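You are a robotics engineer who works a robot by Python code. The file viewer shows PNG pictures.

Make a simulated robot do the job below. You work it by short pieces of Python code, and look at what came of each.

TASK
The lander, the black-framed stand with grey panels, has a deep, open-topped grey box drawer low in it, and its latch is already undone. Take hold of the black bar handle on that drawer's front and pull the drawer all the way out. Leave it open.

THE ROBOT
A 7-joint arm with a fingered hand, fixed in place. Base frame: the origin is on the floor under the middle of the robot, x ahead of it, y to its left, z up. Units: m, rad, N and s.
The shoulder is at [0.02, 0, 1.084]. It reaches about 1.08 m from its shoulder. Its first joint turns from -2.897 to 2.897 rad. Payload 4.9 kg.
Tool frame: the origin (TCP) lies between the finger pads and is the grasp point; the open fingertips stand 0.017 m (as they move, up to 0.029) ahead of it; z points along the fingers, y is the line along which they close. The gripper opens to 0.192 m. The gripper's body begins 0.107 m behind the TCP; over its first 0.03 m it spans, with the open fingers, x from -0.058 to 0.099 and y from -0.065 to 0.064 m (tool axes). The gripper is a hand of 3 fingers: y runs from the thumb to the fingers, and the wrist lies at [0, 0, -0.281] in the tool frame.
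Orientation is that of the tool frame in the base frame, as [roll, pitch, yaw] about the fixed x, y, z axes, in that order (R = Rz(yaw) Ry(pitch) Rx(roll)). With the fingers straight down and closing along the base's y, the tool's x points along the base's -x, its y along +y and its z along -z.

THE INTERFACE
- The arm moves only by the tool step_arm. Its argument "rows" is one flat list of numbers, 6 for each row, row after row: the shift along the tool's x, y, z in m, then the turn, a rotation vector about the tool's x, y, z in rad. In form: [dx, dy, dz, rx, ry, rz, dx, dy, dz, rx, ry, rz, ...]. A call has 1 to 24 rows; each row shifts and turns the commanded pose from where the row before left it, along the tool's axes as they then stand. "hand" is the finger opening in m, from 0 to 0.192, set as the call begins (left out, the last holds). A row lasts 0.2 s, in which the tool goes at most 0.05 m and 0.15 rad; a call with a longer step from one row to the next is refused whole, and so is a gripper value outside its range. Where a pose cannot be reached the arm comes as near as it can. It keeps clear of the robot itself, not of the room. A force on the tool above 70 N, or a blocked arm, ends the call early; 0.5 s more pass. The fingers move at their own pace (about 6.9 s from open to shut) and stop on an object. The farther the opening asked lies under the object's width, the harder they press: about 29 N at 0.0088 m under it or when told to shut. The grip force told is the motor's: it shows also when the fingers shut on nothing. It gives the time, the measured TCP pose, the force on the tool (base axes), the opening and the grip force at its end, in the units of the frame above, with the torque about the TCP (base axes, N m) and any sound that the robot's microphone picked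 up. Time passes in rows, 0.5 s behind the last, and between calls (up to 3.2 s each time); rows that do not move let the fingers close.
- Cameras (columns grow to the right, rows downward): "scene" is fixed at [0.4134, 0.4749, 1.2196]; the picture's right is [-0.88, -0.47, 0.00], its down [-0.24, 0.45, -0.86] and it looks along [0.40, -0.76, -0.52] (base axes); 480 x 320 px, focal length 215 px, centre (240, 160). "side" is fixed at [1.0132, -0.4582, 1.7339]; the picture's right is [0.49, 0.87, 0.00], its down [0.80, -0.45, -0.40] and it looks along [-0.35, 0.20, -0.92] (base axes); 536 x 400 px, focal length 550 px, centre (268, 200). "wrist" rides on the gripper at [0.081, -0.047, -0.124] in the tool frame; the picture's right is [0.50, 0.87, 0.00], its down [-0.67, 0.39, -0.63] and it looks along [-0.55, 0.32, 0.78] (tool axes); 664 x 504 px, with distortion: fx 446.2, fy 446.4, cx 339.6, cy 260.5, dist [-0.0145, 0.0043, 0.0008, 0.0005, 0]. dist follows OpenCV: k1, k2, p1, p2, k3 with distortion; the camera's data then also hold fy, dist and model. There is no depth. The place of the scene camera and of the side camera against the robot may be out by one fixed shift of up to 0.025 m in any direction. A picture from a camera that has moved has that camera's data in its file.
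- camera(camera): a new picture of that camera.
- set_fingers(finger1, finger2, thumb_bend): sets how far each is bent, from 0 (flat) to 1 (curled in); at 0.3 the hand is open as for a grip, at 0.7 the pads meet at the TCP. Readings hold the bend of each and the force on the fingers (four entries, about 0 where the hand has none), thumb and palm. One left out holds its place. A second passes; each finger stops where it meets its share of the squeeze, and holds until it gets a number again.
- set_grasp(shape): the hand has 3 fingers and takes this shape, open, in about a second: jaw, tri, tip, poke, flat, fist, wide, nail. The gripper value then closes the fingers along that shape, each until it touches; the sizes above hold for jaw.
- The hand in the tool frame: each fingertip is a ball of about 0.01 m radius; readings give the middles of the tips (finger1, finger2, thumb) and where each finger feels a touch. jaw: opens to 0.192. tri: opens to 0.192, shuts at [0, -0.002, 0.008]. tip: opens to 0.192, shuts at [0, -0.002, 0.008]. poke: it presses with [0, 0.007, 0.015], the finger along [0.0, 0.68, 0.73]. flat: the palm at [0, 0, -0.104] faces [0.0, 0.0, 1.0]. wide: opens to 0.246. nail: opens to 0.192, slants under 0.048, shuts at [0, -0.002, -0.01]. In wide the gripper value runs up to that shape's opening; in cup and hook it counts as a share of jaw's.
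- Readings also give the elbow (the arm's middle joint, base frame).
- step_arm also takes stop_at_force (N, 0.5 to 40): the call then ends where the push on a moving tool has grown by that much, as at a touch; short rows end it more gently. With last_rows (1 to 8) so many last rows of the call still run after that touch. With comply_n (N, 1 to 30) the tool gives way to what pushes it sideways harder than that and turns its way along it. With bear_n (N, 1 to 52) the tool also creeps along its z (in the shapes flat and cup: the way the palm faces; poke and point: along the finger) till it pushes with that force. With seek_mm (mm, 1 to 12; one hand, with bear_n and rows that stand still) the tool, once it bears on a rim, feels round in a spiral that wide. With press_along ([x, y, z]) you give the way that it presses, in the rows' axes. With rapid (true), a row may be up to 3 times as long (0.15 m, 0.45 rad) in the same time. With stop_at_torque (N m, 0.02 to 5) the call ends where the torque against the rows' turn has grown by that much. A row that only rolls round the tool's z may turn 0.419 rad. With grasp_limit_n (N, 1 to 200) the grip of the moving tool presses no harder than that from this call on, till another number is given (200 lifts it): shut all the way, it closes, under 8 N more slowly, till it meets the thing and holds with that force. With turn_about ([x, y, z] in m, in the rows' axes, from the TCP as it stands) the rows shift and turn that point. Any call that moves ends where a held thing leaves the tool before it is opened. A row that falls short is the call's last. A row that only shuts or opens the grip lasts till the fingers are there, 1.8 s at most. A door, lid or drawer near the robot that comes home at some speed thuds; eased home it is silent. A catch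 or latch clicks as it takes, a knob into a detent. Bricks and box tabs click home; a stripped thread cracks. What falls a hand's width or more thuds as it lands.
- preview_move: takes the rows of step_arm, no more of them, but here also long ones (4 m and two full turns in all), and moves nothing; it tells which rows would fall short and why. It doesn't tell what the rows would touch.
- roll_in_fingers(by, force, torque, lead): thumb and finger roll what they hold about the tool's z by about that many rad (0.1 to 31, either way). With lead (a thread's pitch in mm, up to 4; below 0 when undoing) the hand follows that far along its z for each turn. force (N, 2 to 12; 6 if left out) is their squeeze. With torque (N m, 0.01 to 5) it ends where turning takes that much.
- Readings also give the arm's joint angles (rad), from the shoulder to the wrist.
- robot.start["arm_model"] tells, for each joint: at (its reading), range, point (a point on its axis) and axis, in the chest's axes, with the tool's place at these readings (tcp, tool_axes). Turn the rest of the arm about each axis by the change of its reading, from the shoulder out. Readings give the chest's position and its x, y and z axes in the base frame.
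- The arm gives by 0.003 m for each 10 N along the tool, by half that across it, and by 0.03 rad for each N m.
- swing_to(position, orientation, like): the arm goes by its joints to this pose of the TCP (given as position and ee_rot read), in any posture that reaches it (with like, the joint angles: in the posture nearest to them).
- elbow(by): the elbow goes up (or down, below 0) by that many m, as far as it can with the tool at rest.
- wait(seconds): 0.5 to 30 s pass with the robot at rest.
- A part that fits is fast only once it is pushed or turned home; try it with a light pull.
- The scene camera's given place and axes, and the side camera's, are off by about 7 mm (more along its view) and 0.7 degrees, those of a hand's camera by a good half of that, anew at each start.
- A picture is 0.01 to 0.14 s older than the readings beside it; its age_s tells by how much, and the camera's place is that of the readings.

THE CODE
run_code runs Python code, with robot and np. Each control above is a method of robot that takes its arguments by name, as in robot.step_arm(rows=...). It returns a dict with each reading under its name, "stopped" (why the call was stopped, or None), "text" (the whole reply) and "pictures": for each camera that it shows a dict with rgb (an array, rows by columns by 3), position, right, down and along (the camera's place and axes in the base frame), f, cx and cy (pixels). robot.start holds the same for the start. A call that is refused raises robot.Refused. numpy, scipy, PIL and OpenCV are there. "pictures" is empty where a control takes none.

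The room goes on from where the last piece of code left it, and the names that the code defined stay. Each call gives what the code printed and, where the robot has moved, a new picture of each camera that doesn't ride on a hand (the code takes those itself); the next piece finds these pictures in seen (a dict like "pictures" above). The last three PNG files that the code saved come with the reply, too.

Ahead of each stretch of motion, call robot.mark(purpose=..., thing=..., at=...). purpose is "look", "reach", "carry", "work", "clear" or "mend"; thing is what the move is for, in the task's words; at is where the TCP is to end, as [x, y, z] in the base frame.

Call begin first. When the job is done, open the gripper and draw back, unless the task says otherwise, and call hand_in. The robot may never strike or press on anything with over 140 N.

Request:
begin()

```text
The code runs in /workdir/runs/start0.
time_s: 0.0
position: [0.4092, -0.4094, 0.7724]
ee_rot: [3.142, 0.0, -3.141]
wrist_force: [0.1, 0.0, 0.0]
wrist_torque: [-0.02, -0.01, 0.01]
opening: 0.1916
grip_force: 0.1
shape: jaw
bend: [0.3, 0.3, 0.3]
finger forces: [0.0, 0.1, 0.0, 0.0, 0.0, 0.1]
fingertips: [[0.091, 0.0519, 0.0082], [-0.0907, 0.0533, 0.0082], [0.0008, -0.1059, 0.0078]]
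joint angles: [0.691, 0.525, 0.278, 1.597, 0.0, 0.742, -2.262]
elbow: [0.2113, -0.1609, 1.336]
chest position: [0.0001, -0.0003, 1.0837]
chest axes: [[1.0, -0.0002, -0.0001], [0.0002, 1.0, 0.0], [0.0001, 0.0, 1.0]]
at 0 s; pictures: scene, side
```

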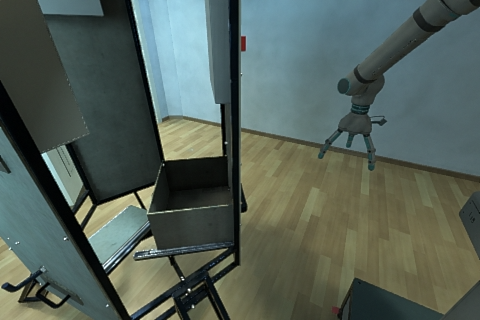

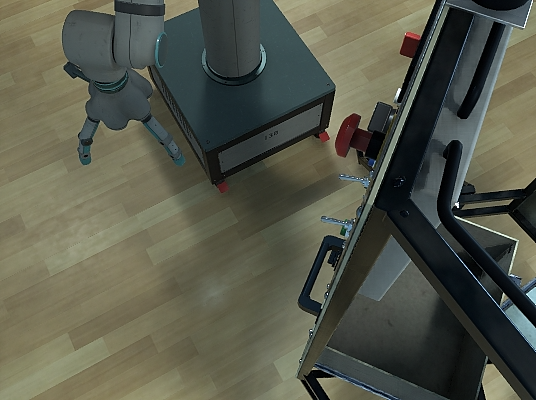

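```python
from PIL import Image
print(robot.start.keys())
print(robot.start['arm_model'])
P=robot.start['pictures']
for k,v in P.items():
    print(k,{a:b for a,b in v.items() if a!='rgb'})
    im=Image.fromarray(v['rgb']); im.resize((im.width*3,im.height*3),Image.LANCZOS).save(k+'.png')
w=robot.camera(camera='wrist')
print(w.keys())
W0=w['pictures']['wrist']
print({a:b for a,b in W0.items() if a!='rgb'})
Image.fromarray(W0['rgb']).resize((1328,1008),Image.LANCZOS).save('wrist.png')
```

```text
dict_keys(['stopped', 'text', 'time_s', 'position', 'ee_rot', 'wrist_force', 'wrist_torque', 'opening', 'grip_force', 'shape', 'bend', 'finger forces', 'fingertips', 'joint angles', 'elbow', 'chest position', 'chest axes', 'pictures', 'arm_model'])
{'at': [0.6915, 0.52587, 0.27751, 1.59698, 0.0, 0.74124, -2.26212], 'range': [[-2.86234, 2.86234], [-1.46608, 2.05949], [-0.45379, 1.65806], [0.03491, 2.56563], [-2.86234, 2.86234], [-2.00713, 2.00713], [-3.00197, 3.00197]], 'point': [[0.0199, 0.0, -0.1732], [0.0199, 0.0, 0.0002], [0.0899, -0.0579, 0.1567], [0.2113, -0.1584, 0.2537], [0.3039, -0.2351, 0.1811], [0.4094, -0.411, -0.0302], [0.4094, -0.411, -0.1002]], 'axis': [[0.0001, 0.0, -1.0], [0.6377, 0.7703, 0.0], [0.6377, 0.7703, 0.0], [0.6377, 0.7703, 0.0], [0.5202, -0.4306, -0.7376], [0.6377, 0.7703, 0.0], [0.0001, 0.0, -1.0]], 'slides': [False, False, False, False, False, False, False], 'tcp': [0.4094, -0.411, -0.3114], 'tool_axes': [[-1.0, 0.0002, -0.0001], [0.0002, 1.0, 0.0], [0.0001, 0.0, -1.0]]}
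scene {'position': array([0.4134, 0.4749, 1.2196]), 'right': array([-0.8828, -0.4697,  0.    ]), 'down': array([-0.2419,  0.4548, -0.8571]), 'along': array([ 0.4026, -0.7567, -0.5151]), 'f': 214.6, 'cx': 240.0, 'cy': 160.0, 'age_s': 0.085}
wrist {'position': array([ 0.3291, -0.4579,  0.8966]), 'right': array([-5.011e-01,  8.654e-01,  1.000e-04]), 'down': array([0.671 , 0.3885, 0.6315]), 'along': array([ 0.5465,  0.3165, -0.7753]), 'f': 446.2, 'cx': 339.6, 'cy': 260.5, 'fy': 446.4, 'dist': array([-0.0145,  0.0043,  0.0008,  0.0005,  0.    ]), 'model': 'radial', 'age_s': 0.039}
side {'position': array([ 1.0132, -0.4582,  1.7339]), 'right': array([0.4898, 0.8718, 0.    ]), 'down': array([ 0.7988, -0.4488, -0.4006]), 'along': array([-0.3493,  0.1962, -0.9162]), 'f': 549.5, 'cx': 268.0, 'cy': 200.0, 'age_s': 0.055}
dict_keys(['stopped', 'text', 'taken', 'pictures'])
{'position': array([ 0.3291, -0.4579,  0.8966]), 'right': array([-5.011e-01,  8.654e-01,  1.000e-04]), 'down': array([0.671 , 0.3885, 0.6315]), 'along': array([ 0.5465,  0.3165, -0.7753]), 'f': 446.2, 'cx': 339.6, 'cy': 260.5, 'fy': 446.4, 'dist': array([-0.0145,  0.0043,  0.0008,  0.0005,  0.    ]), 'model': 'radial', 'age_s': 0.039}
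at 0 s; pictures: scene.png, side.png, wrist.png
```

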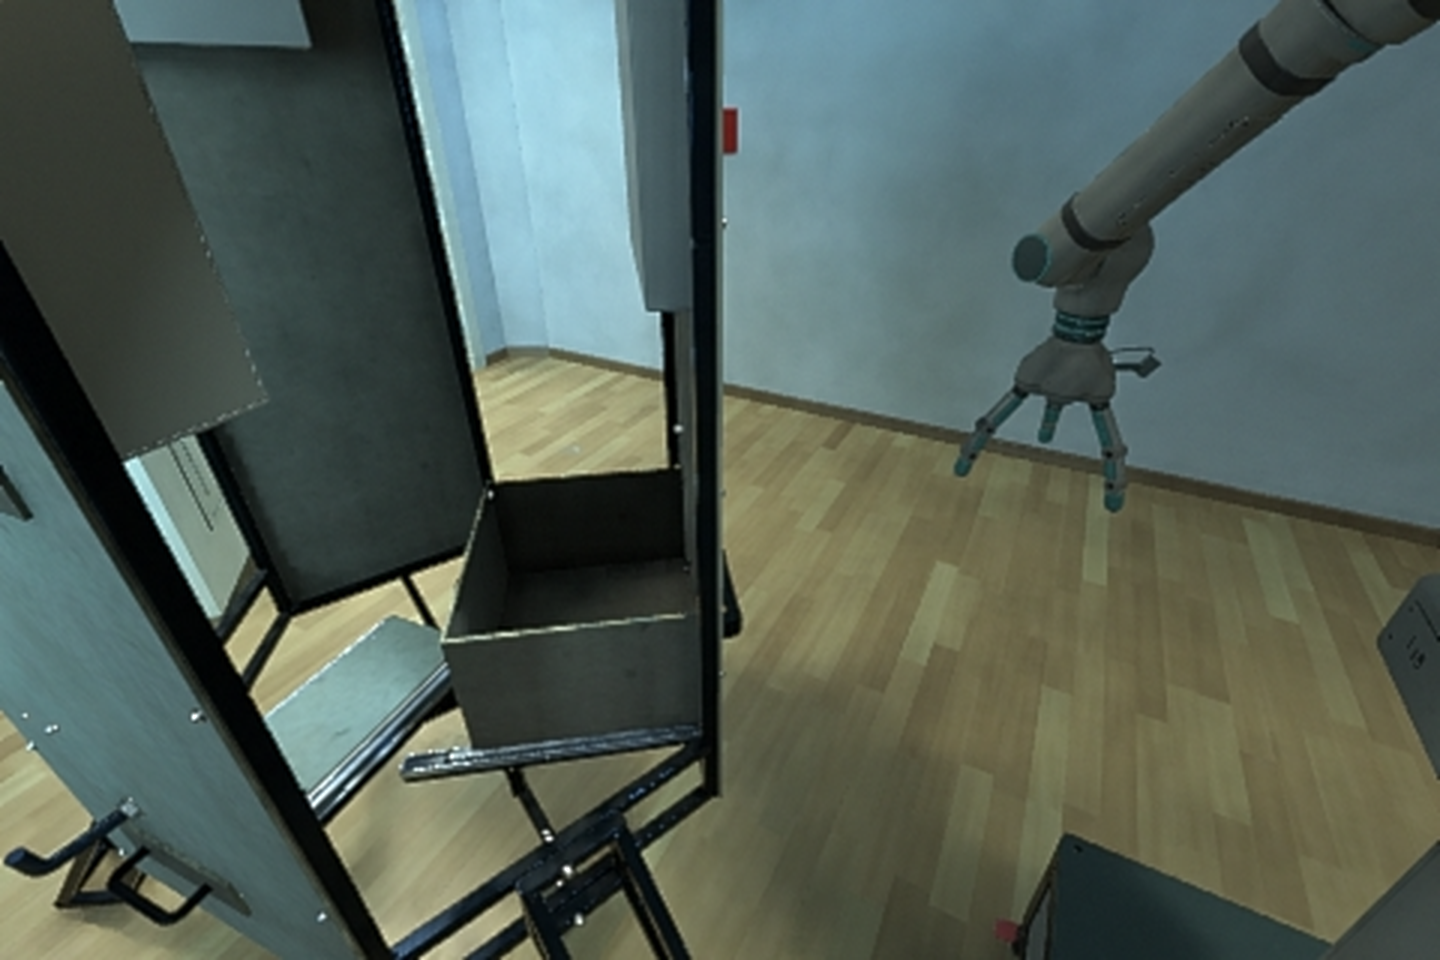

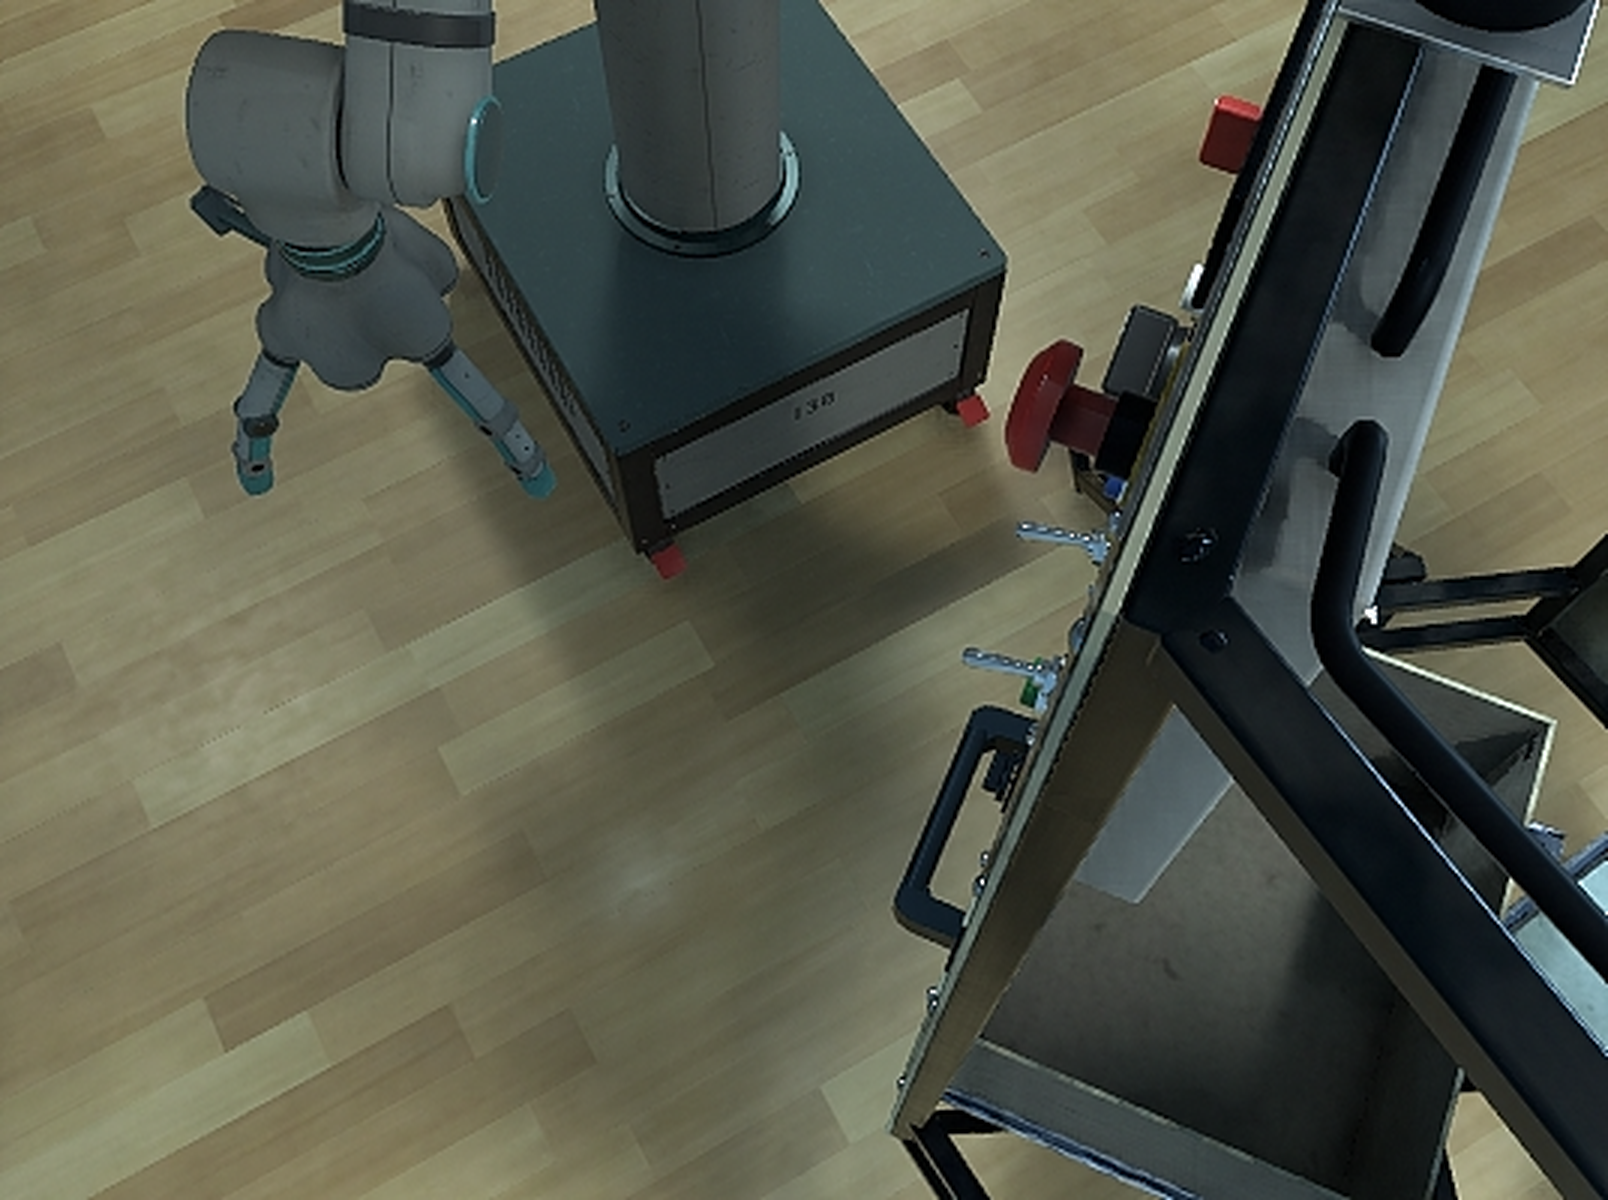

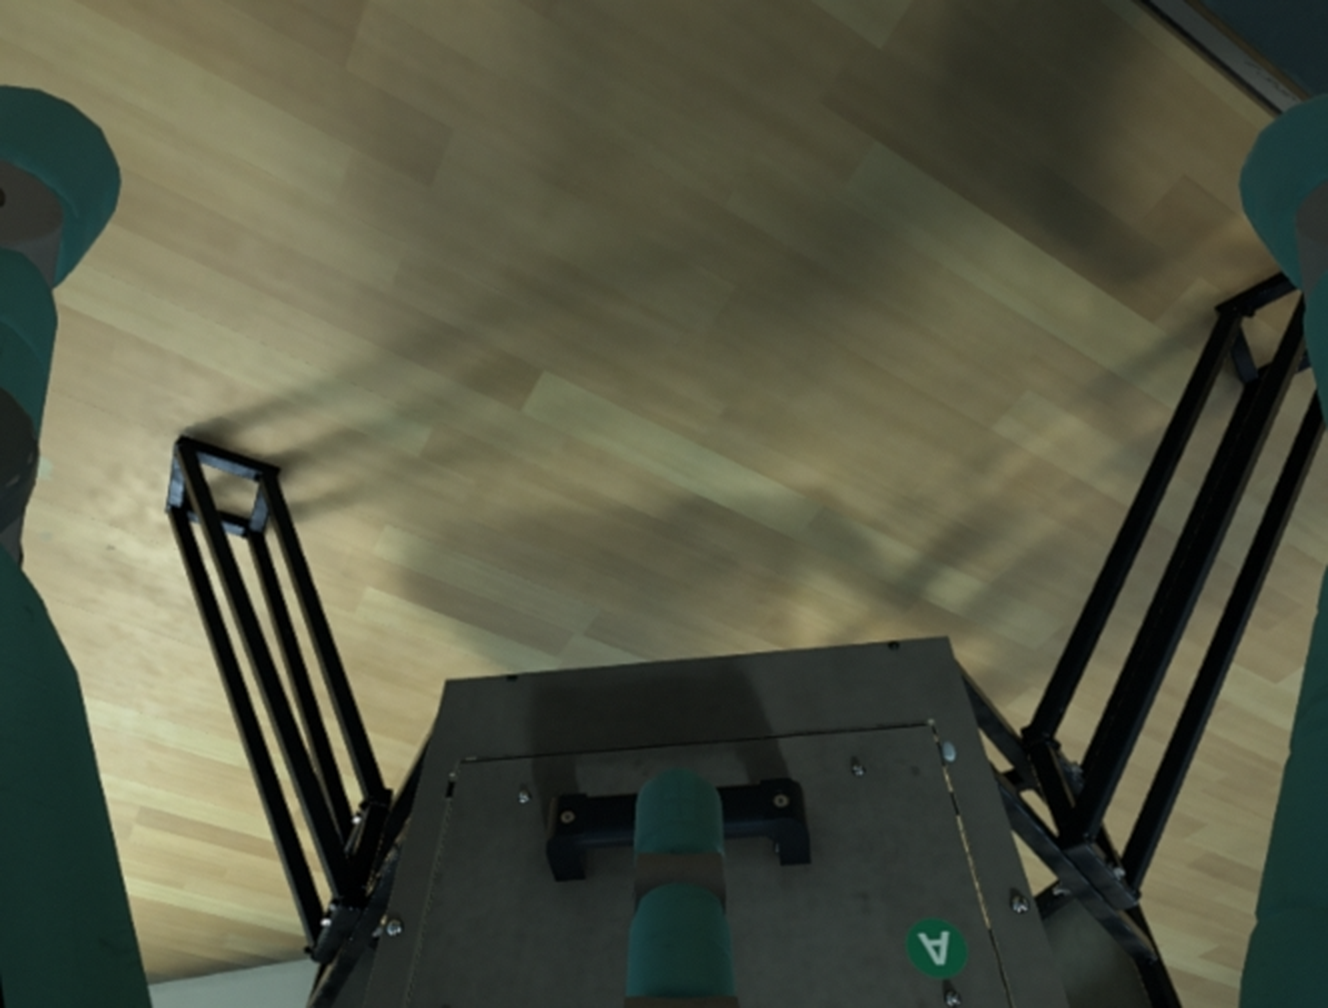

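```python
import cv2
from PIL import ImageDraw
def crop(c,box,s,name,gam=0.6):
    a=(255*(c['rgb']/255.)**gam).astype(np.uint8)
    im=Image.fromarray(a).crop(box); im=im.resize((im.width*s,im.height*s),Image.BICUBIC)
    d=ImageDraw.Draw(im)
    for x in range((box[0]//10+1)*10,box[2],10):
        d.line([((x-box[0])*s,0),((x-box[0])*s,8)],fill='yellow'); d.text(((x-box[0])*s+2,8),str(x),fill='yellow')
    for y in range((box[1]//10+1)*10,box[3],10):
        d.line([(0,(y-box[1])*s),(8,(y-box[1])*s)],fill='yellow'); d.text((10,(y-box[1])*s-4),str(y),fill='yellow')
    im.save(name)
crop(P['side'],(280,220,370,330),10,'a.png')
crop(W0,(210,300,530,504),4,'b.png')
crop(P['scene'],(125,140,265,280),8,'c.png')
```

```text
at 0 s; pictures: a.png, b.png, c.png
```

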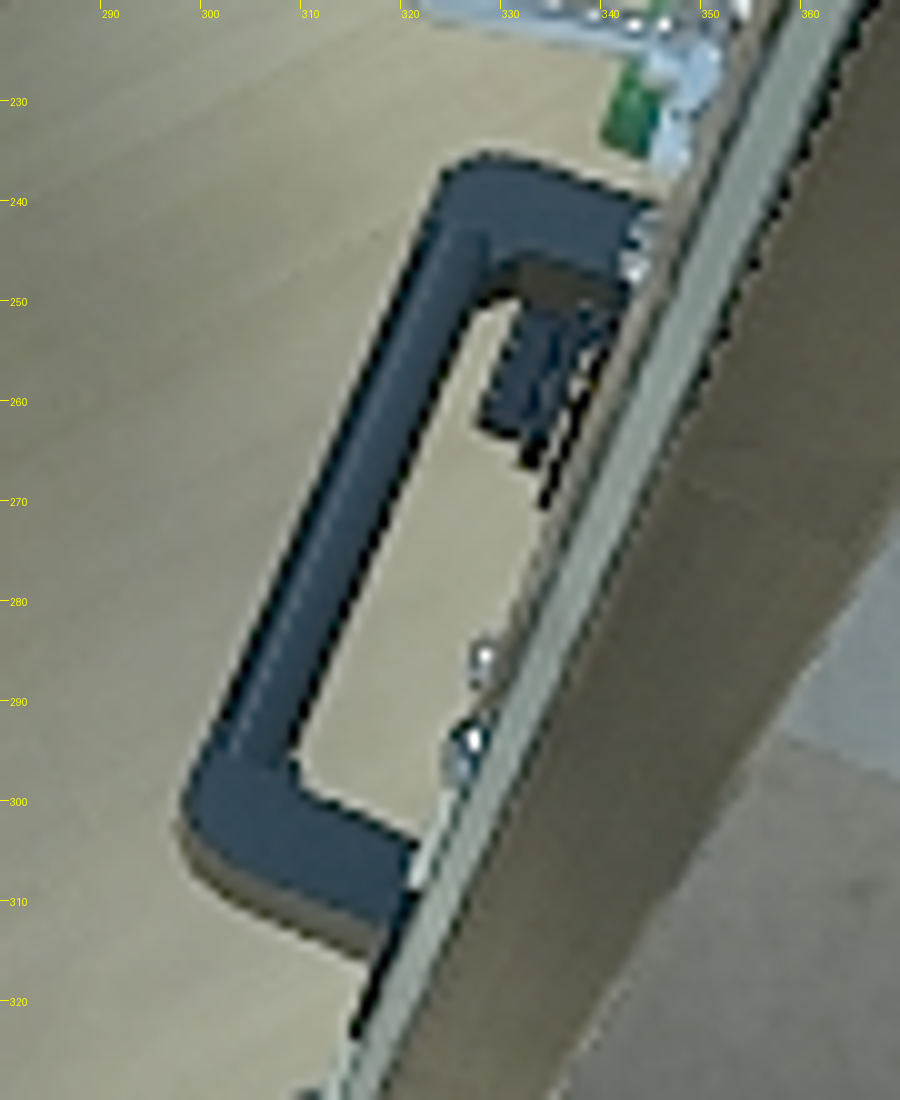

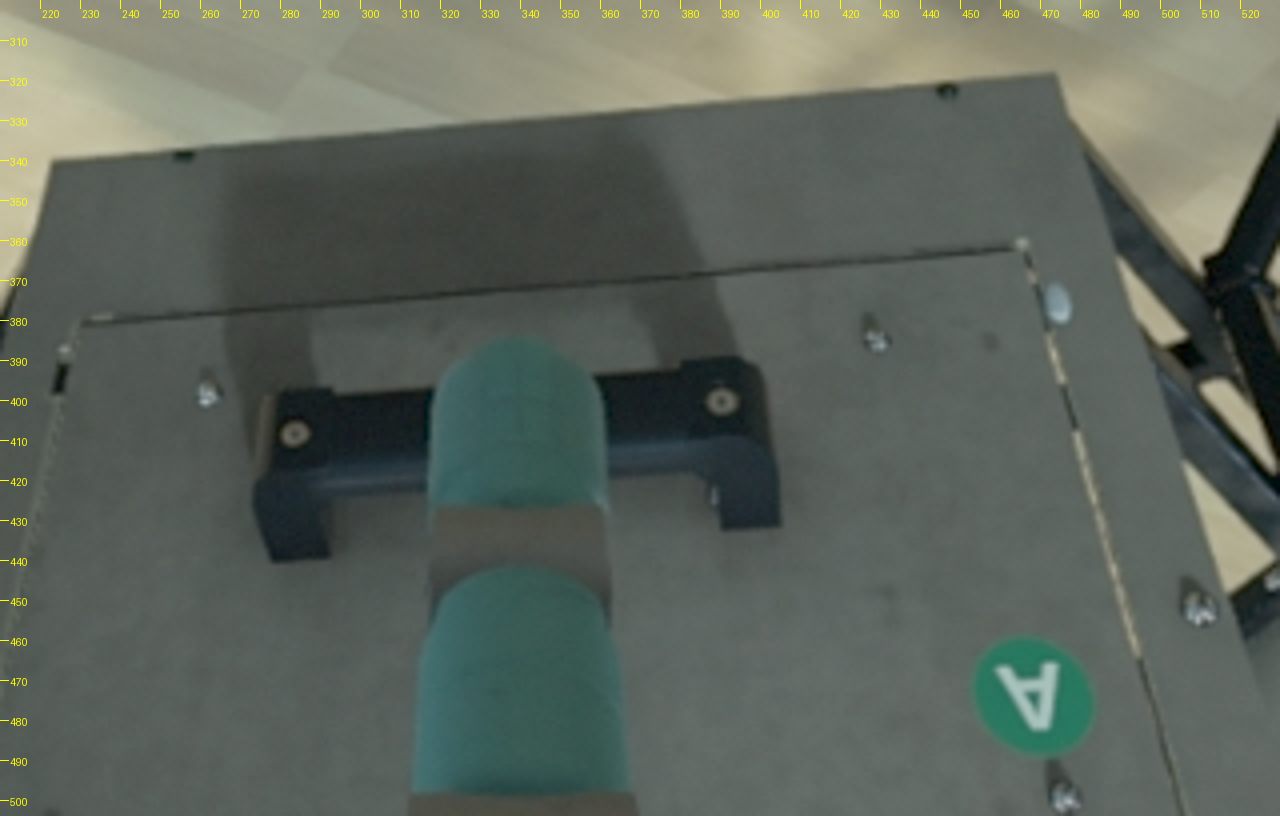

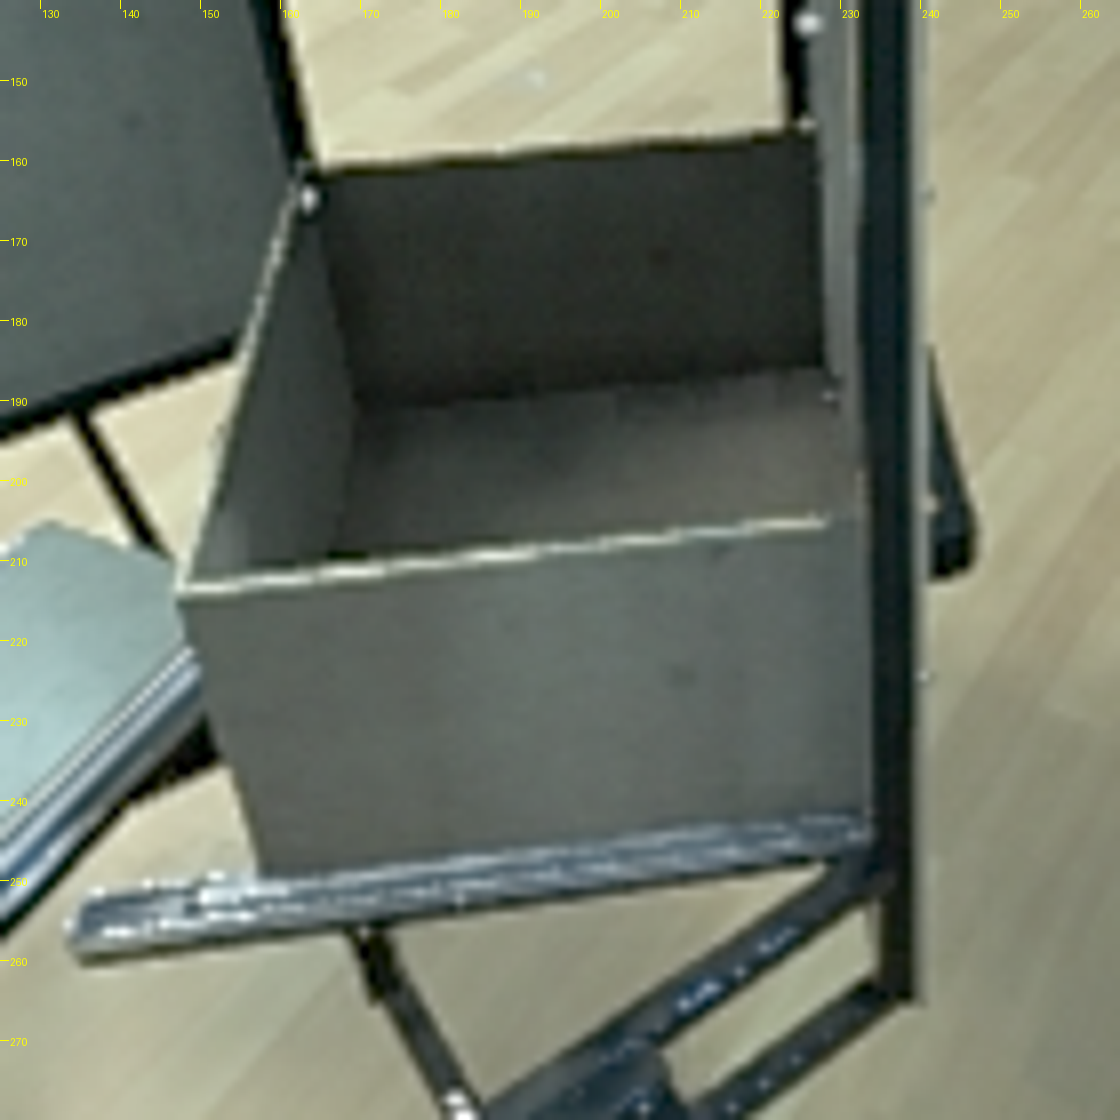

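```python
np.set_printoptions(precision=4,suppress=True)
def ray(c,u,v):
    if 'dist' in c:
        K=np.array([[c['f'],0,c['cx']],[0,c['fy'],c['cy']],[0,0,1]])
        x,y=cv2.undistortPoints(np.array([[[u,v]]],float),K,np.array(c['dist']))[0,0]
    else: x,y=(u-c['cx'])/c['f'],(v-c['cy'])/c['f']
    d=x*c['right']+y*c['down']+c['along']; return np.array(c['position']),d/np.linalg.norm(d)
def tri(*rs):
    A=np.zeros((3,3));b=np.zeros(3)
    for o,d in rs:
        M=np.eye(3)-np.outer(d,d);A+=M;b+=M@o
    p=np.linalg.solve(A,b)
    return p,[round(float(np.linalg.norm(np.cross(p-o,d))),4) for o,d in rs]
def onz(r,z):
    o,d=r; return o+d*(z-o[2])/d[2]
def onplane(r,p,n):
    o,d=r; return o+d*((p-o)@n)/(d@n)
def proj(c,p):
    q=np.array(p)-c['position']; x,y,z=q@c['right'],q@c['down'],q@c['along']
    if 'dist' in c:
        K=np.array([[c['f'],0,c['cx']],[0,c['fy'],c['cy']],[0,0,1]])
        return cv2.projectPoints(np.array([[x,y,z]]),np.zeros(3),np.zeros(3),K,np.array(c['dist']))[0][0,0]
    return np.array([c['cx']+c['f']*x/z,c['cy']+c['f']*y/z])
S=P['side'];C=P['scene']
print('R corner',tri(ray(S,326,240),ray(W0,393,411)))
print('L corner',tri(ray(S,302,302),ray(W0,281,420)))
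print('R base',tri(ray(S,344,244.5),ray(W0,397.5,431.5)))
print('L base',tri(ray(S,320,309),ray(W0,285,440)))
print('R corner 3',tri(ray(S,326,240),ray(W0,393,411),ray(C,245,206)))
def ang(a,b): d=b-a; return np.degrees(np.arctan2(d[1],d[0])),np.linalg.norm(d)
for z in (0.6,0.62):
    print(z,'bar side',ang(onz(ray(S,302,293),z),onz(ray(S,322.3,242),z)))
    print('screws',ang(onz(ray(W0,283.7,408.3),z),onz(ray(W0,390.4,400.2),z)))
    print('gap',ang(onz(ray(W0,230,380.5),z-.08),onz(ray(W0,465,362),z-.08)))
    print('bottom',ang(onz(ray(W0,223,340),z-.15),onz(ray(W0,474,318),z-.15)))
print('box back corner',tri(ray(S,518,241),ray(C,147.5,213.5)))
for z in (0.68,0.7):
    a=onz(ray(C,147.5,213.5),z);b=onz(ray(C,228,205),z);c=onz(ray(C,163,161.5),z);d=onz(ray(C,226,156.5),z)
    print(a,b,c,d,ang(b,a),ang(d,c),ang(c,a))
    print(ang(onz(ray(S,456,217),z),onz(ray(S,518,241),z)))
from scipy.spatial.transform import Rotation as Rot
R0=Rot.from_euler('xyz',robot.start['ee_rot']).as_matrix();p0=np.array(robot.start['position'])
for t in robot.start['fingertips']:
    q=p0+R0@np.array(t); print(q,proj(S,q)*3,proj(C,q)*3,proj(W0,q)*2)
```

```text
R corner (array([ 0.7235, -0.1501,  0.5856]), [0.0024, 0.0024])
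L corner (array([ 0.8148, -0.2639,  0.5836]), [0.0006, 0.0006])
R base (array([ 0.7532, -0.1229,  0.5907]), [0.0028, 0.0028])
L base (array([ 0.8473, -0.2408,  0.5892]), [0.0007, 0.0007])
R corner 3 (array([ 0.7222, -0.1466,  0.5785]), [0.0017, 0.0073, 0.0064])
0.6 bar side (np.float64(128.0619159132927), np.float64(0.122356167682166))
screws (np.float64(127.66809492407567), np.float64(0.12536812857555327))
gap (np.float64(127.34638812066305), np.float64(0.3234509551902548))
bottom (np.float64(127.4467059908958), np.float64(0.3734814045175475))
0.62 bar side (np.float64(128.0619159132927), np.float64(0.12019802026736465))
screws (np.float64(127.66809492407563), np.float64(0.11691444492244779))
gap (np.float64(127.34638812066305), np.float64(0.30627352793639095))
bottom (np.float64(127.4467059908958), np.float64(0.35675586020417777))
box back corner (array([0.9384, 0.1564, 0.692 ]), [0.0017, 0.0017])
[0.9486 0.1485 0.68  ] [ 0.725  -0.0183  0.68  ] [ 1.1566 -0.1309  0.68  ] [ 0.9132 -0.3149  0.68  ] (np.float64(36.71894189622412), np.float64(0.278928039785357)) (np.float64(37.09416985130044), np.float64(0.30512235617303607)) (np.float64(126.66750203401115), np.float64(0.3482619868947326))
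(np.float64(36.82057314807391), np.float64(0.12956792499563782))
[0.9287 0.1606 0.7   ] [ 0.7135 -0.      0.7   ] [ 1.129  -0.1084  0.7   ] [ 0.8947 -0.2856  0.7   ] (np.float64(36.71894189622412), np.float64(0.2685897136257812)) (np.float64(37.09416985130046), np.float64(0.29381315097759375)) (np.float64(126.66750203401115), np.float64(0.3353538331921851))
(np.float64(36.82057314807397), np.float64(0.1271090973080843))
[ 0.3182 -0.3576  0.7642] [442.0885 296.5204] [1090.2071  507.0997] [1315.7511  163.0486]
[ 0.4999 -0.356   0.7642] [557.9314 497.8236] [945.0432 473.9141] [689.2288 796.7425]
[ 0.4085 -0.5153  0.7646] [279.809  495.2299] [1027.887   441.1701] [ 59.0748 158.0434]
at 0 s; pictures: none, as the robot has not moved
```

```python
crop(S,(60,100,200,180),9,'a.png')
crop(C,(305,115,390,180),14,'c.png')
```

```text
at 0 s; pictures: a.png, c.png
```

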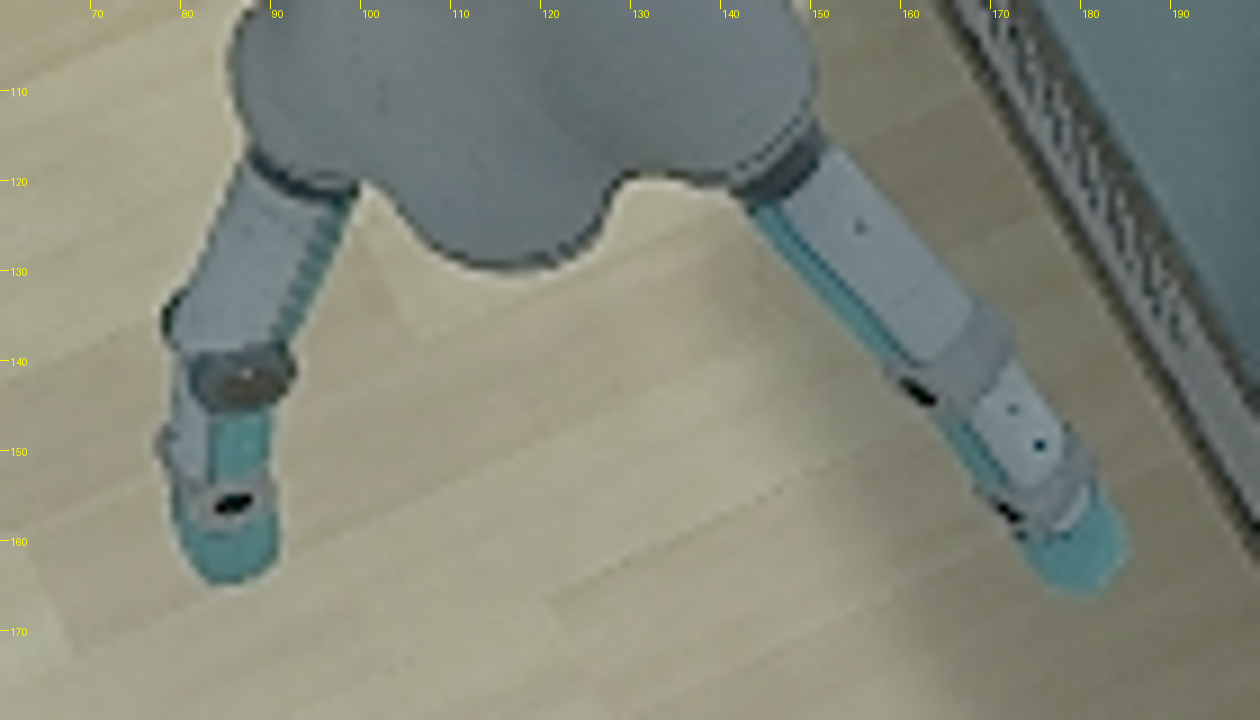

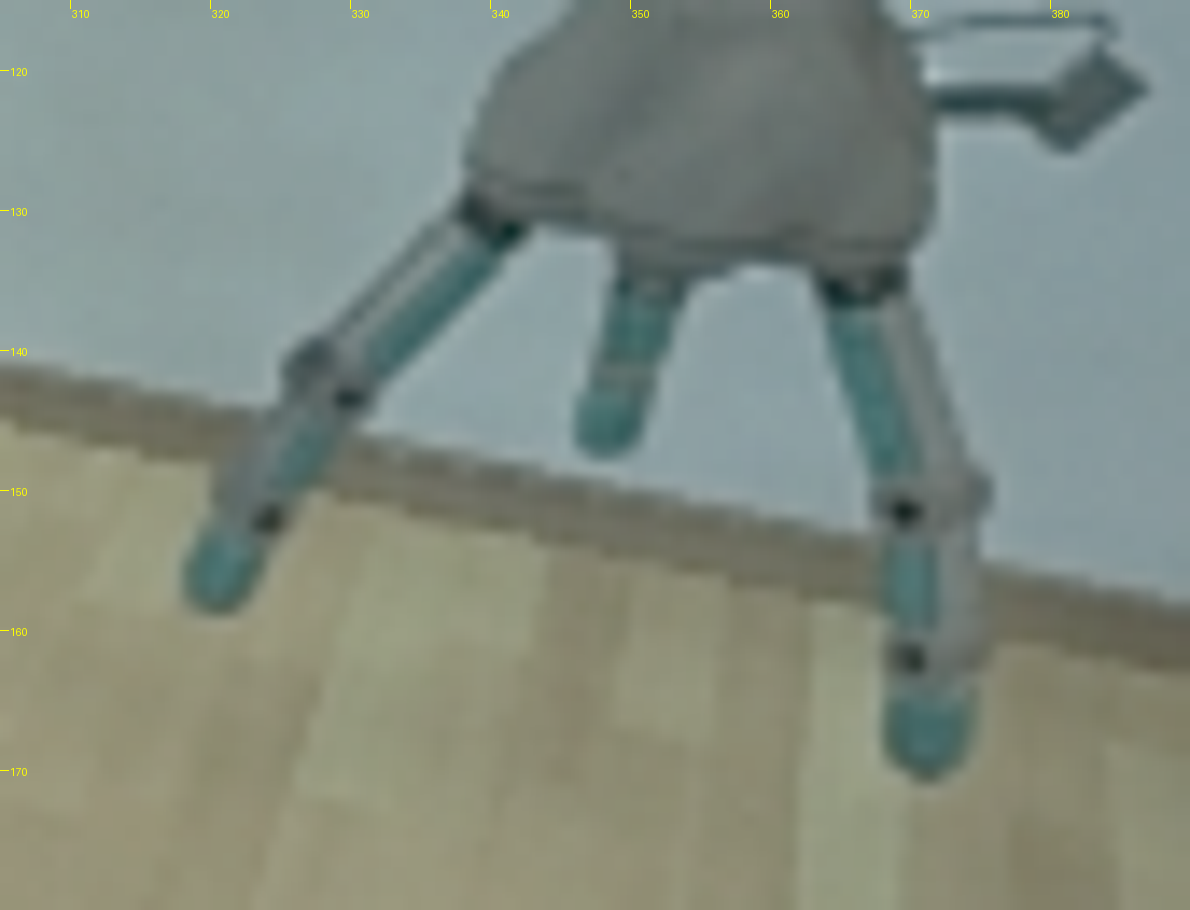

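```python
from scipy.optimize import least_squares
tips=[p0+R0@np.array(t) for t in robot.start['fingertips']]
obs=[('S',1,(179.8,161)),('S',2,(85.3,159.5)),('C',0,(371.2,167.8)),('C',1,(320.5,156.4)),('C',2,(348.2,145.5))]
def adj(c,d,r):
    c=dict(c);M=Rot.from_rotvec(r).as_matrix();c['position']=c['position']+d
    for k in('right','down','along'):c[k]=M@c[k]
    return c
pairs=[[('S',326,240),('W',393,411)],[('S',302,302),('W',281,420)],[('S',518,241),('C',147.5,213.5)]]
def cams(x):
    return {'S':adj(S,x[:3]+x[3:6],x[6:9]),'C':adj(C,x[:3]+x[9:12],x[12:15]),'W':adj(W0,x[15:18],x[18:21])}
def res(x):
    cs=cams(x);r=[]
    for k,i,uv in obs: r+=list((proj(cs[k],tips[i])-uv)/0.7)
    for pr in pairs: r+=[e/0.0015 for e in [np.linalg.norm(np.cross(tri(*[ray(cs[k],u,v) for k,u,v in pr])[0]-ray(cs[pr[0][0]],*pr[0][1:])[0],ray(cs[pr[0][0]],*pr[0][1:])[1]))]]
    r+=list(x[:3]/0.013)+list(x[3:6]/0.005)+list(x[6:9]/0.007)+list(x[9:12]/0.005)+list(x[12:15]/0.007)+list(x[15:18]/0.003)+list(x[18:21]/0.004)
    return r
sol=least_squares(res,np.zeros(21));print(sol.x,sol.cost)
cs=cams(sol.x);S2,C2,W2=cs['S'],cs['C'],cs['W']
Rc=tri(ray(S2,326,240),ray(W2,393,411));Lc=tri(ray(S2,302,302),ray(W2,281,420))
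print(Rc,Lc)
print('R base',tri(ray(S2,344,244.5),ray(W2,397.5,431.5)))
print('L base',tri(ray(S2,320,309),ray(W2,285,440)))
print('box back corner',tri(ray(S2,518,241),ray(C2,147.5,213.5)))
th=np.radians(37.4);n=np.array([np.cos(th),np.sin(th),0]);t=np.array([-n[1],n[0],0])
# bar axis: plane from the side camera, ray from wrist
o,d1=ray(S2,305,295);_,d2=ray(S2,325.5,244)
nn=np.cross(d1,d2)
for uv in [(300,410.5),(375,405.5),(337,408)]:
    q=onplane(ray(W2,*uv),o,nn);print(uv,q,q@n,q@t)
for uv in [(305,295),(325.5,244),(315.2,269.5),(310.5,267.5),(319.7,271.5),(332,277),(312,305.5),(335,242)]:
    q=onz(ray(S2,*uv),0.57);print(uv,q,q@n,q@t)
```

```text
[ 0.012   0.002  -0.0125 -0.0017  0.0016 -0.0014  0.0033  0.0006 -0.0013
  0.0035 -0.0013 -0.0004 -0.0004 -0.0031  0.0048 -0.0005  0.0008  0.0004
  0.0007  0.      0.0008] 3.2598277158697533
(array([ 0.7339, -0.142 ,  0.5774]), [0.0008, 0.0008]) (array([ 0.8258, -0.2575,  0.5766]), [0.0003, 0.0003])
R base (array([ 0.7636, -0.115 ,  0.5833]), [0.001, 0.001])
L base (array([ 0.8581, -0.2345,  0.583 ]), [0.0007, 0.0007])
box back corner (array([0.9504, 0.1617, 0.6856]), [0.0, 0.0])
(300, 410.5) [ 0.8105 -0.238   0.5649] 0.49933847593782793 -0.6813265077013949
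(375, 405.5) [ 0.7497 -0.1592  0.5659] 0.4989035715441803 -0.5818521303886384
(337, 408) [ 0.7803 -0.1988  0.5653] 0.49912018631464794 -0.631865058195835
(305, 295) [ 0.8149 -0.2435  0.57  ] 0.4995303365417624 -0.6883760635945658
(325.5, 244) [ 0.739  -0.1451  0.57  ] 0.4989506578725752 -0.5641469245571094
(315.2, 269.5) [ 0.7777 -0.1953  0.57  ] 0.4991465677821298 -0.6275085462017419
(310.5, 267.5) [ 0.7688 -0.2019  0.57  ] 0.4881490731400422 -0.6273438696438944
(319.7, 271.5) [ 0.7863 -0.1892  0.57  ] 0.5097136431634144 -0.6278434597887229
(332, 277) [ 0.8097 -0.1725  0.57  ] 0.5384626127436177 -0.6288230992523101
(312, 305.5) [ 0.8415 -0.2422  0.57  ] 0.5213901981939226 -0.7034554786216006
(335, 242) [ 0.7454 -0.1243  0.57  ] 0.5166112046811376 -0.5514781812299211
at 0 s; pictures: none, as the robot has not moved
```

```python
H=np.array([0.779,-0.197,0.565]);Z=np.array([0,0,1.])
def Rtool(a):
    a=np.radians(a);z=n*np.cos(a)-Z*np.sin(a);y=n*np.sin(a)+Z*np.cos(a);return np.c_[np.cross(y,z),y,z]
def rows_from(p,R,poses):
    out=[]
    for q,Q in poses:
        out+=list(R.T@(q-p))+list(Rot.from_matrix(R.T@Q).as_rotvec());p,R=q,Q
    return [float(v) for v in out]
for a in (30,40,45,50):
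    Rg=Rtool(a)
    r=robot.preview_move(rows=rows_from(p0,R0,[(H-0.09*Rg[:,2],Rg),(H,Rg),(H-0.15*n,Rg),(H-0.3*n,Rg),(H-0.42*n,Rg),(H-0.42*n-0.1*Rg[:,2],Rg)]))
    print(a,r['text'])
```

```text
30 every row is in reach
fingertips at the last pose, as now bent (base frame): [[0.348, -0.414, 0.657], [0.459, -0.558, 0.657], [0.34, -0.534, 0.519]]
40 every row is in reach
fingertips at the last pose, as now bent (base frame): [[0.361, -0.403, 0.665], [0.472, -0.548, 0.665], [0.335, -0.538, 0.543]]
45 every row is in reach
fingertips at the last pose, as now bent (base frame): [[0.368, -0.398, 0.667], [0.479, -0.543, 0.667], [0.334, -0.539, 0.555]]
50 every row is in reach
fingertips at the last pose, as now bent (base frame): [[0.376, -0.393, 0.669], [0.486, -0.537, 0.669], [0.334, -0.539, 0.567]]
at 0 s; pictures: scene, side
```

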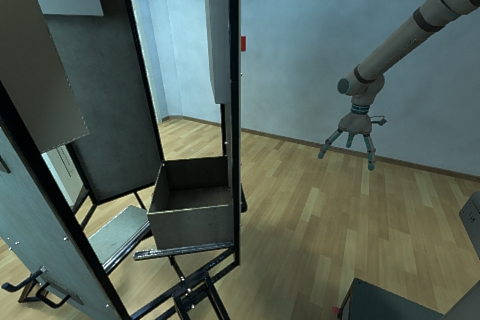

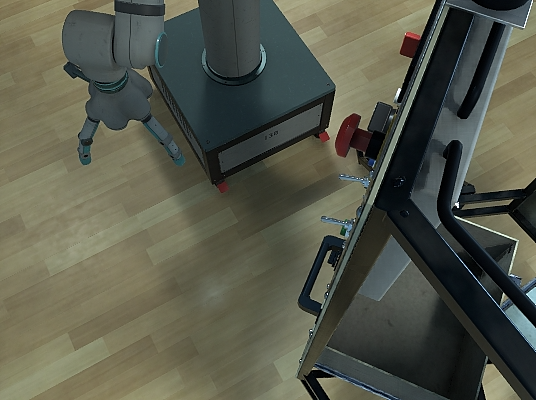

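```python
from scipy.spatial.transform import Slerp
def path(p,R,q,Q,N):
    sl=Slerp([0,1],Rot.from_matrix([R,Q]));o=[]
    for i in range(1,N+1):
        s=i/N;s=min(1,3*s*s-2*s**3);o.append((p+(q-p)*s,sl(s).as_matrix()))
    return o
Rg=Rtool(35)
pre=H+0.005*Rg[:,1]-0.09*Rg[:,2]
rows=rows_from(p0,R0,path(p0,R0,pre,Rg,18))
pv=robot.preview_move(rows=rows)['text'];print(pv)
if pv.startswith('every row'):
    robot.mark(purpose='reach',thing='black bar handle of the drawer',at=[float(v) for v in H])
    r=robot.step_arm(rows=rows,hand=0.075);print(r['text'])
    W1=robot.camera(camera='wrist')['pictures']['wrist']
    crop(W1,(0,0,664,504),2,'w1.png')
```

```text
every row is in reach
fingertips at the last pose, as now bent (base frame): [[0.697, -0.147, 0.66], [0.808, -0.292, 0.66], [0.68, -0.275, 0.529]]
time_s: 4.0
position: [0.7229, -0.2432, 0.6215]
ee_rot: [2.183, 0.005, 2.226]
wrist_force: [0.6, 0.5, -0.7]
wrist_torque: [0.01, -0.01, 0.03]
opening: 0.0762
grip_force: 0.0
shape: jaw
bend: [0.54, 0.54, 0.54]
finger forces: [0.1, 0.0, 0.1, 0.0, 0.0, 0.0]
fingertips: [[0.0405, 0.0238, 0.0073], [-0.0409, 0.0242, 0.0069], [-0.0001, -0.047, 0.0076]]
joint angles: [0.602, 1.335, 0.206, 0.787, 1.269, 0.951, -2.136]
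elbow: [0.3148, -0.202, 1.089]
joints allow a turn about the tool's z of: [5.061, -0.873]
chest position: [0.0001, -0.0003, 1.0837]
chest axes: [[1.0, -0.0002, -0.0001], [0.0002, 1.0, 0.0], [0.0001, 0.0, 1.0]]
at 4 s; pictures: scene, side, w1.png
```

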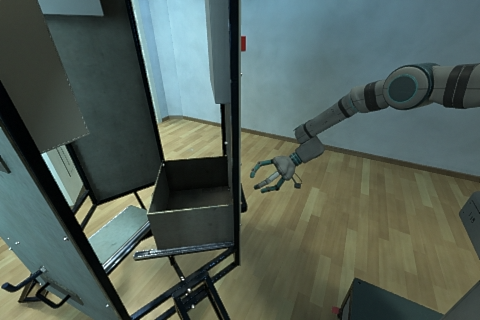

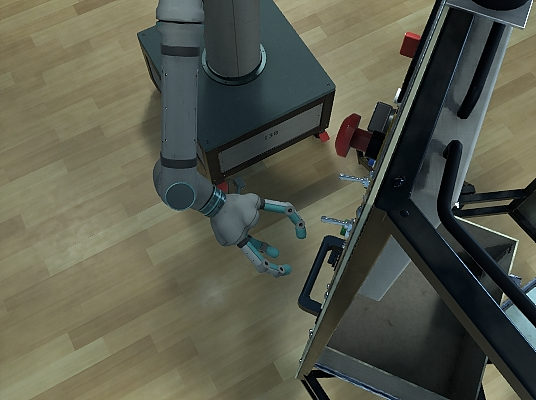

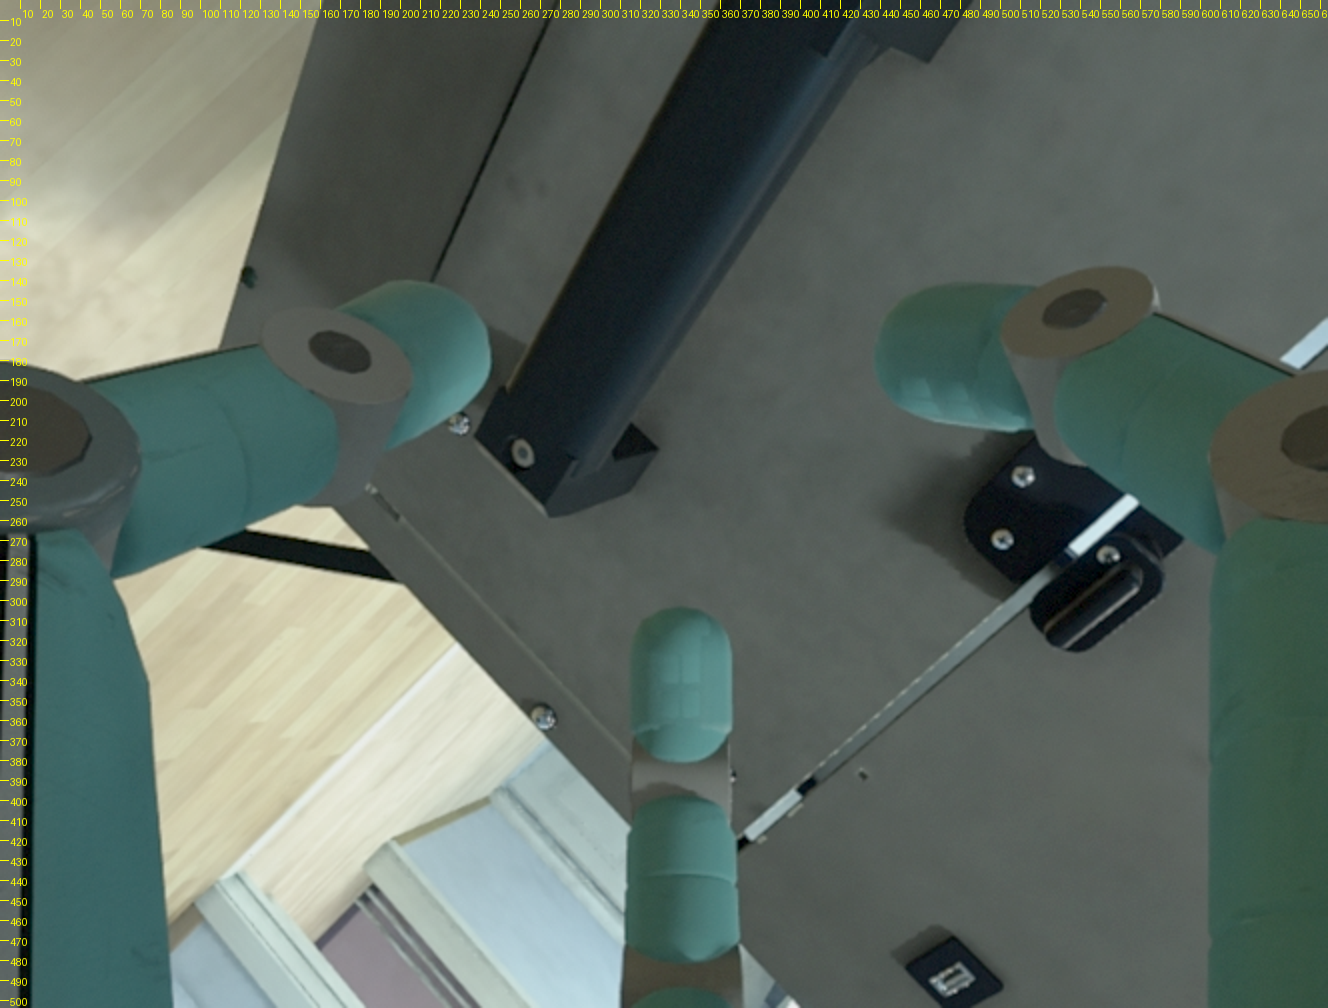

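```python
def nt(q): return np.array([q@n,q@t,q[2]])
for nm,a,b in [('handle screw',(283.7,408.3),(261.3,226.3)),('panel screw',(262,398.5),(229.5,212)),('post in',(292.5,439.5),(329,224.5)),('post out',(278,440.3),(315,246)),('outer screw',(197,464),(272,358.5)),('low screw',(256,338.7),(124,138)),('post front low in',(293,396.7),(251,194))]:
    q,e=tri(ray(W0,*a),ray(W1,*b));print(nm,q,nt(q),e)
q,e=tri(ray(W0,283.7,408.3),ray(W1,261.3,226.3))
q2=onplane(ray(W0,390.4,400.2),q,n);print(nt(q2),nt((q+q2)/2),nt(H))
p1=np.array(r['position']);R1=Rot.from_euler('xyz',r['ee_rot']).as_matrix()
for f in r['fingertips']:
    x=p1+R1@np.array(f);print(nt(x),proj(W1,x),proj(S2,x),proj(C2,x))
crop(seen['side'],(220,190,360,330),8,'a.png')
crop(seen['scene'],(225,140,315,225),12,'c.png')
```

```text
handle screw [ 0.8203 -0.2597  0.5611] [ 0.4939 -0.7045  0.5611] [0.0013, 0.0013]
panel screw [ 0.8861 -0.2692  0.5108] [ 0.5404 -0.7521  0.5108] [0.0018, 0.0018]
post in [ 0.8562 -0.2276  0.5793] [ 0.5419 -0.7008  0.5793] [0.0012, 0.0012]
post out [ 0.8673 -0.2439  0.5799] [ 0.5409 -0.7205  0.5799] [0.0009, 0.0009]
outer screw [ 0.9352 -0.3296  0.6042] [ 0.5428 -0.8299  0.6042] [0.0019, 0.0019]
low screw [ 0.9036 -0.2893  0.3899] [ 0.5421 -0.7787  0.3899] [0.0023, 0.0023]
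post front low in [ 0.8126 -0.251   0.5453] [ 0.4931 -0.6929  0.5453] [0.0009, 0.0009]
[ 0.4939 -0.5628  0.5622] [ 0.4939 -0.6337  0.5616] [ 0.4992 -0.6296  0.565 ]
[ 0.4461 -0.5916  0.6366] [467.9345 169.7189] [300.3467 235.5086] [256.4258 186.7627]
[ 0.4462 -0.673   0.6375] [343.542  320.1323] [285.5621 269.9112] [252.461  175.7568]
[ 0.4058 -0.6326  0.5787] [218.7273 168.6772] [274.6118 254.0625] [262.5366 190.4179]
at 4 s; pictures: a.png, c.png
```

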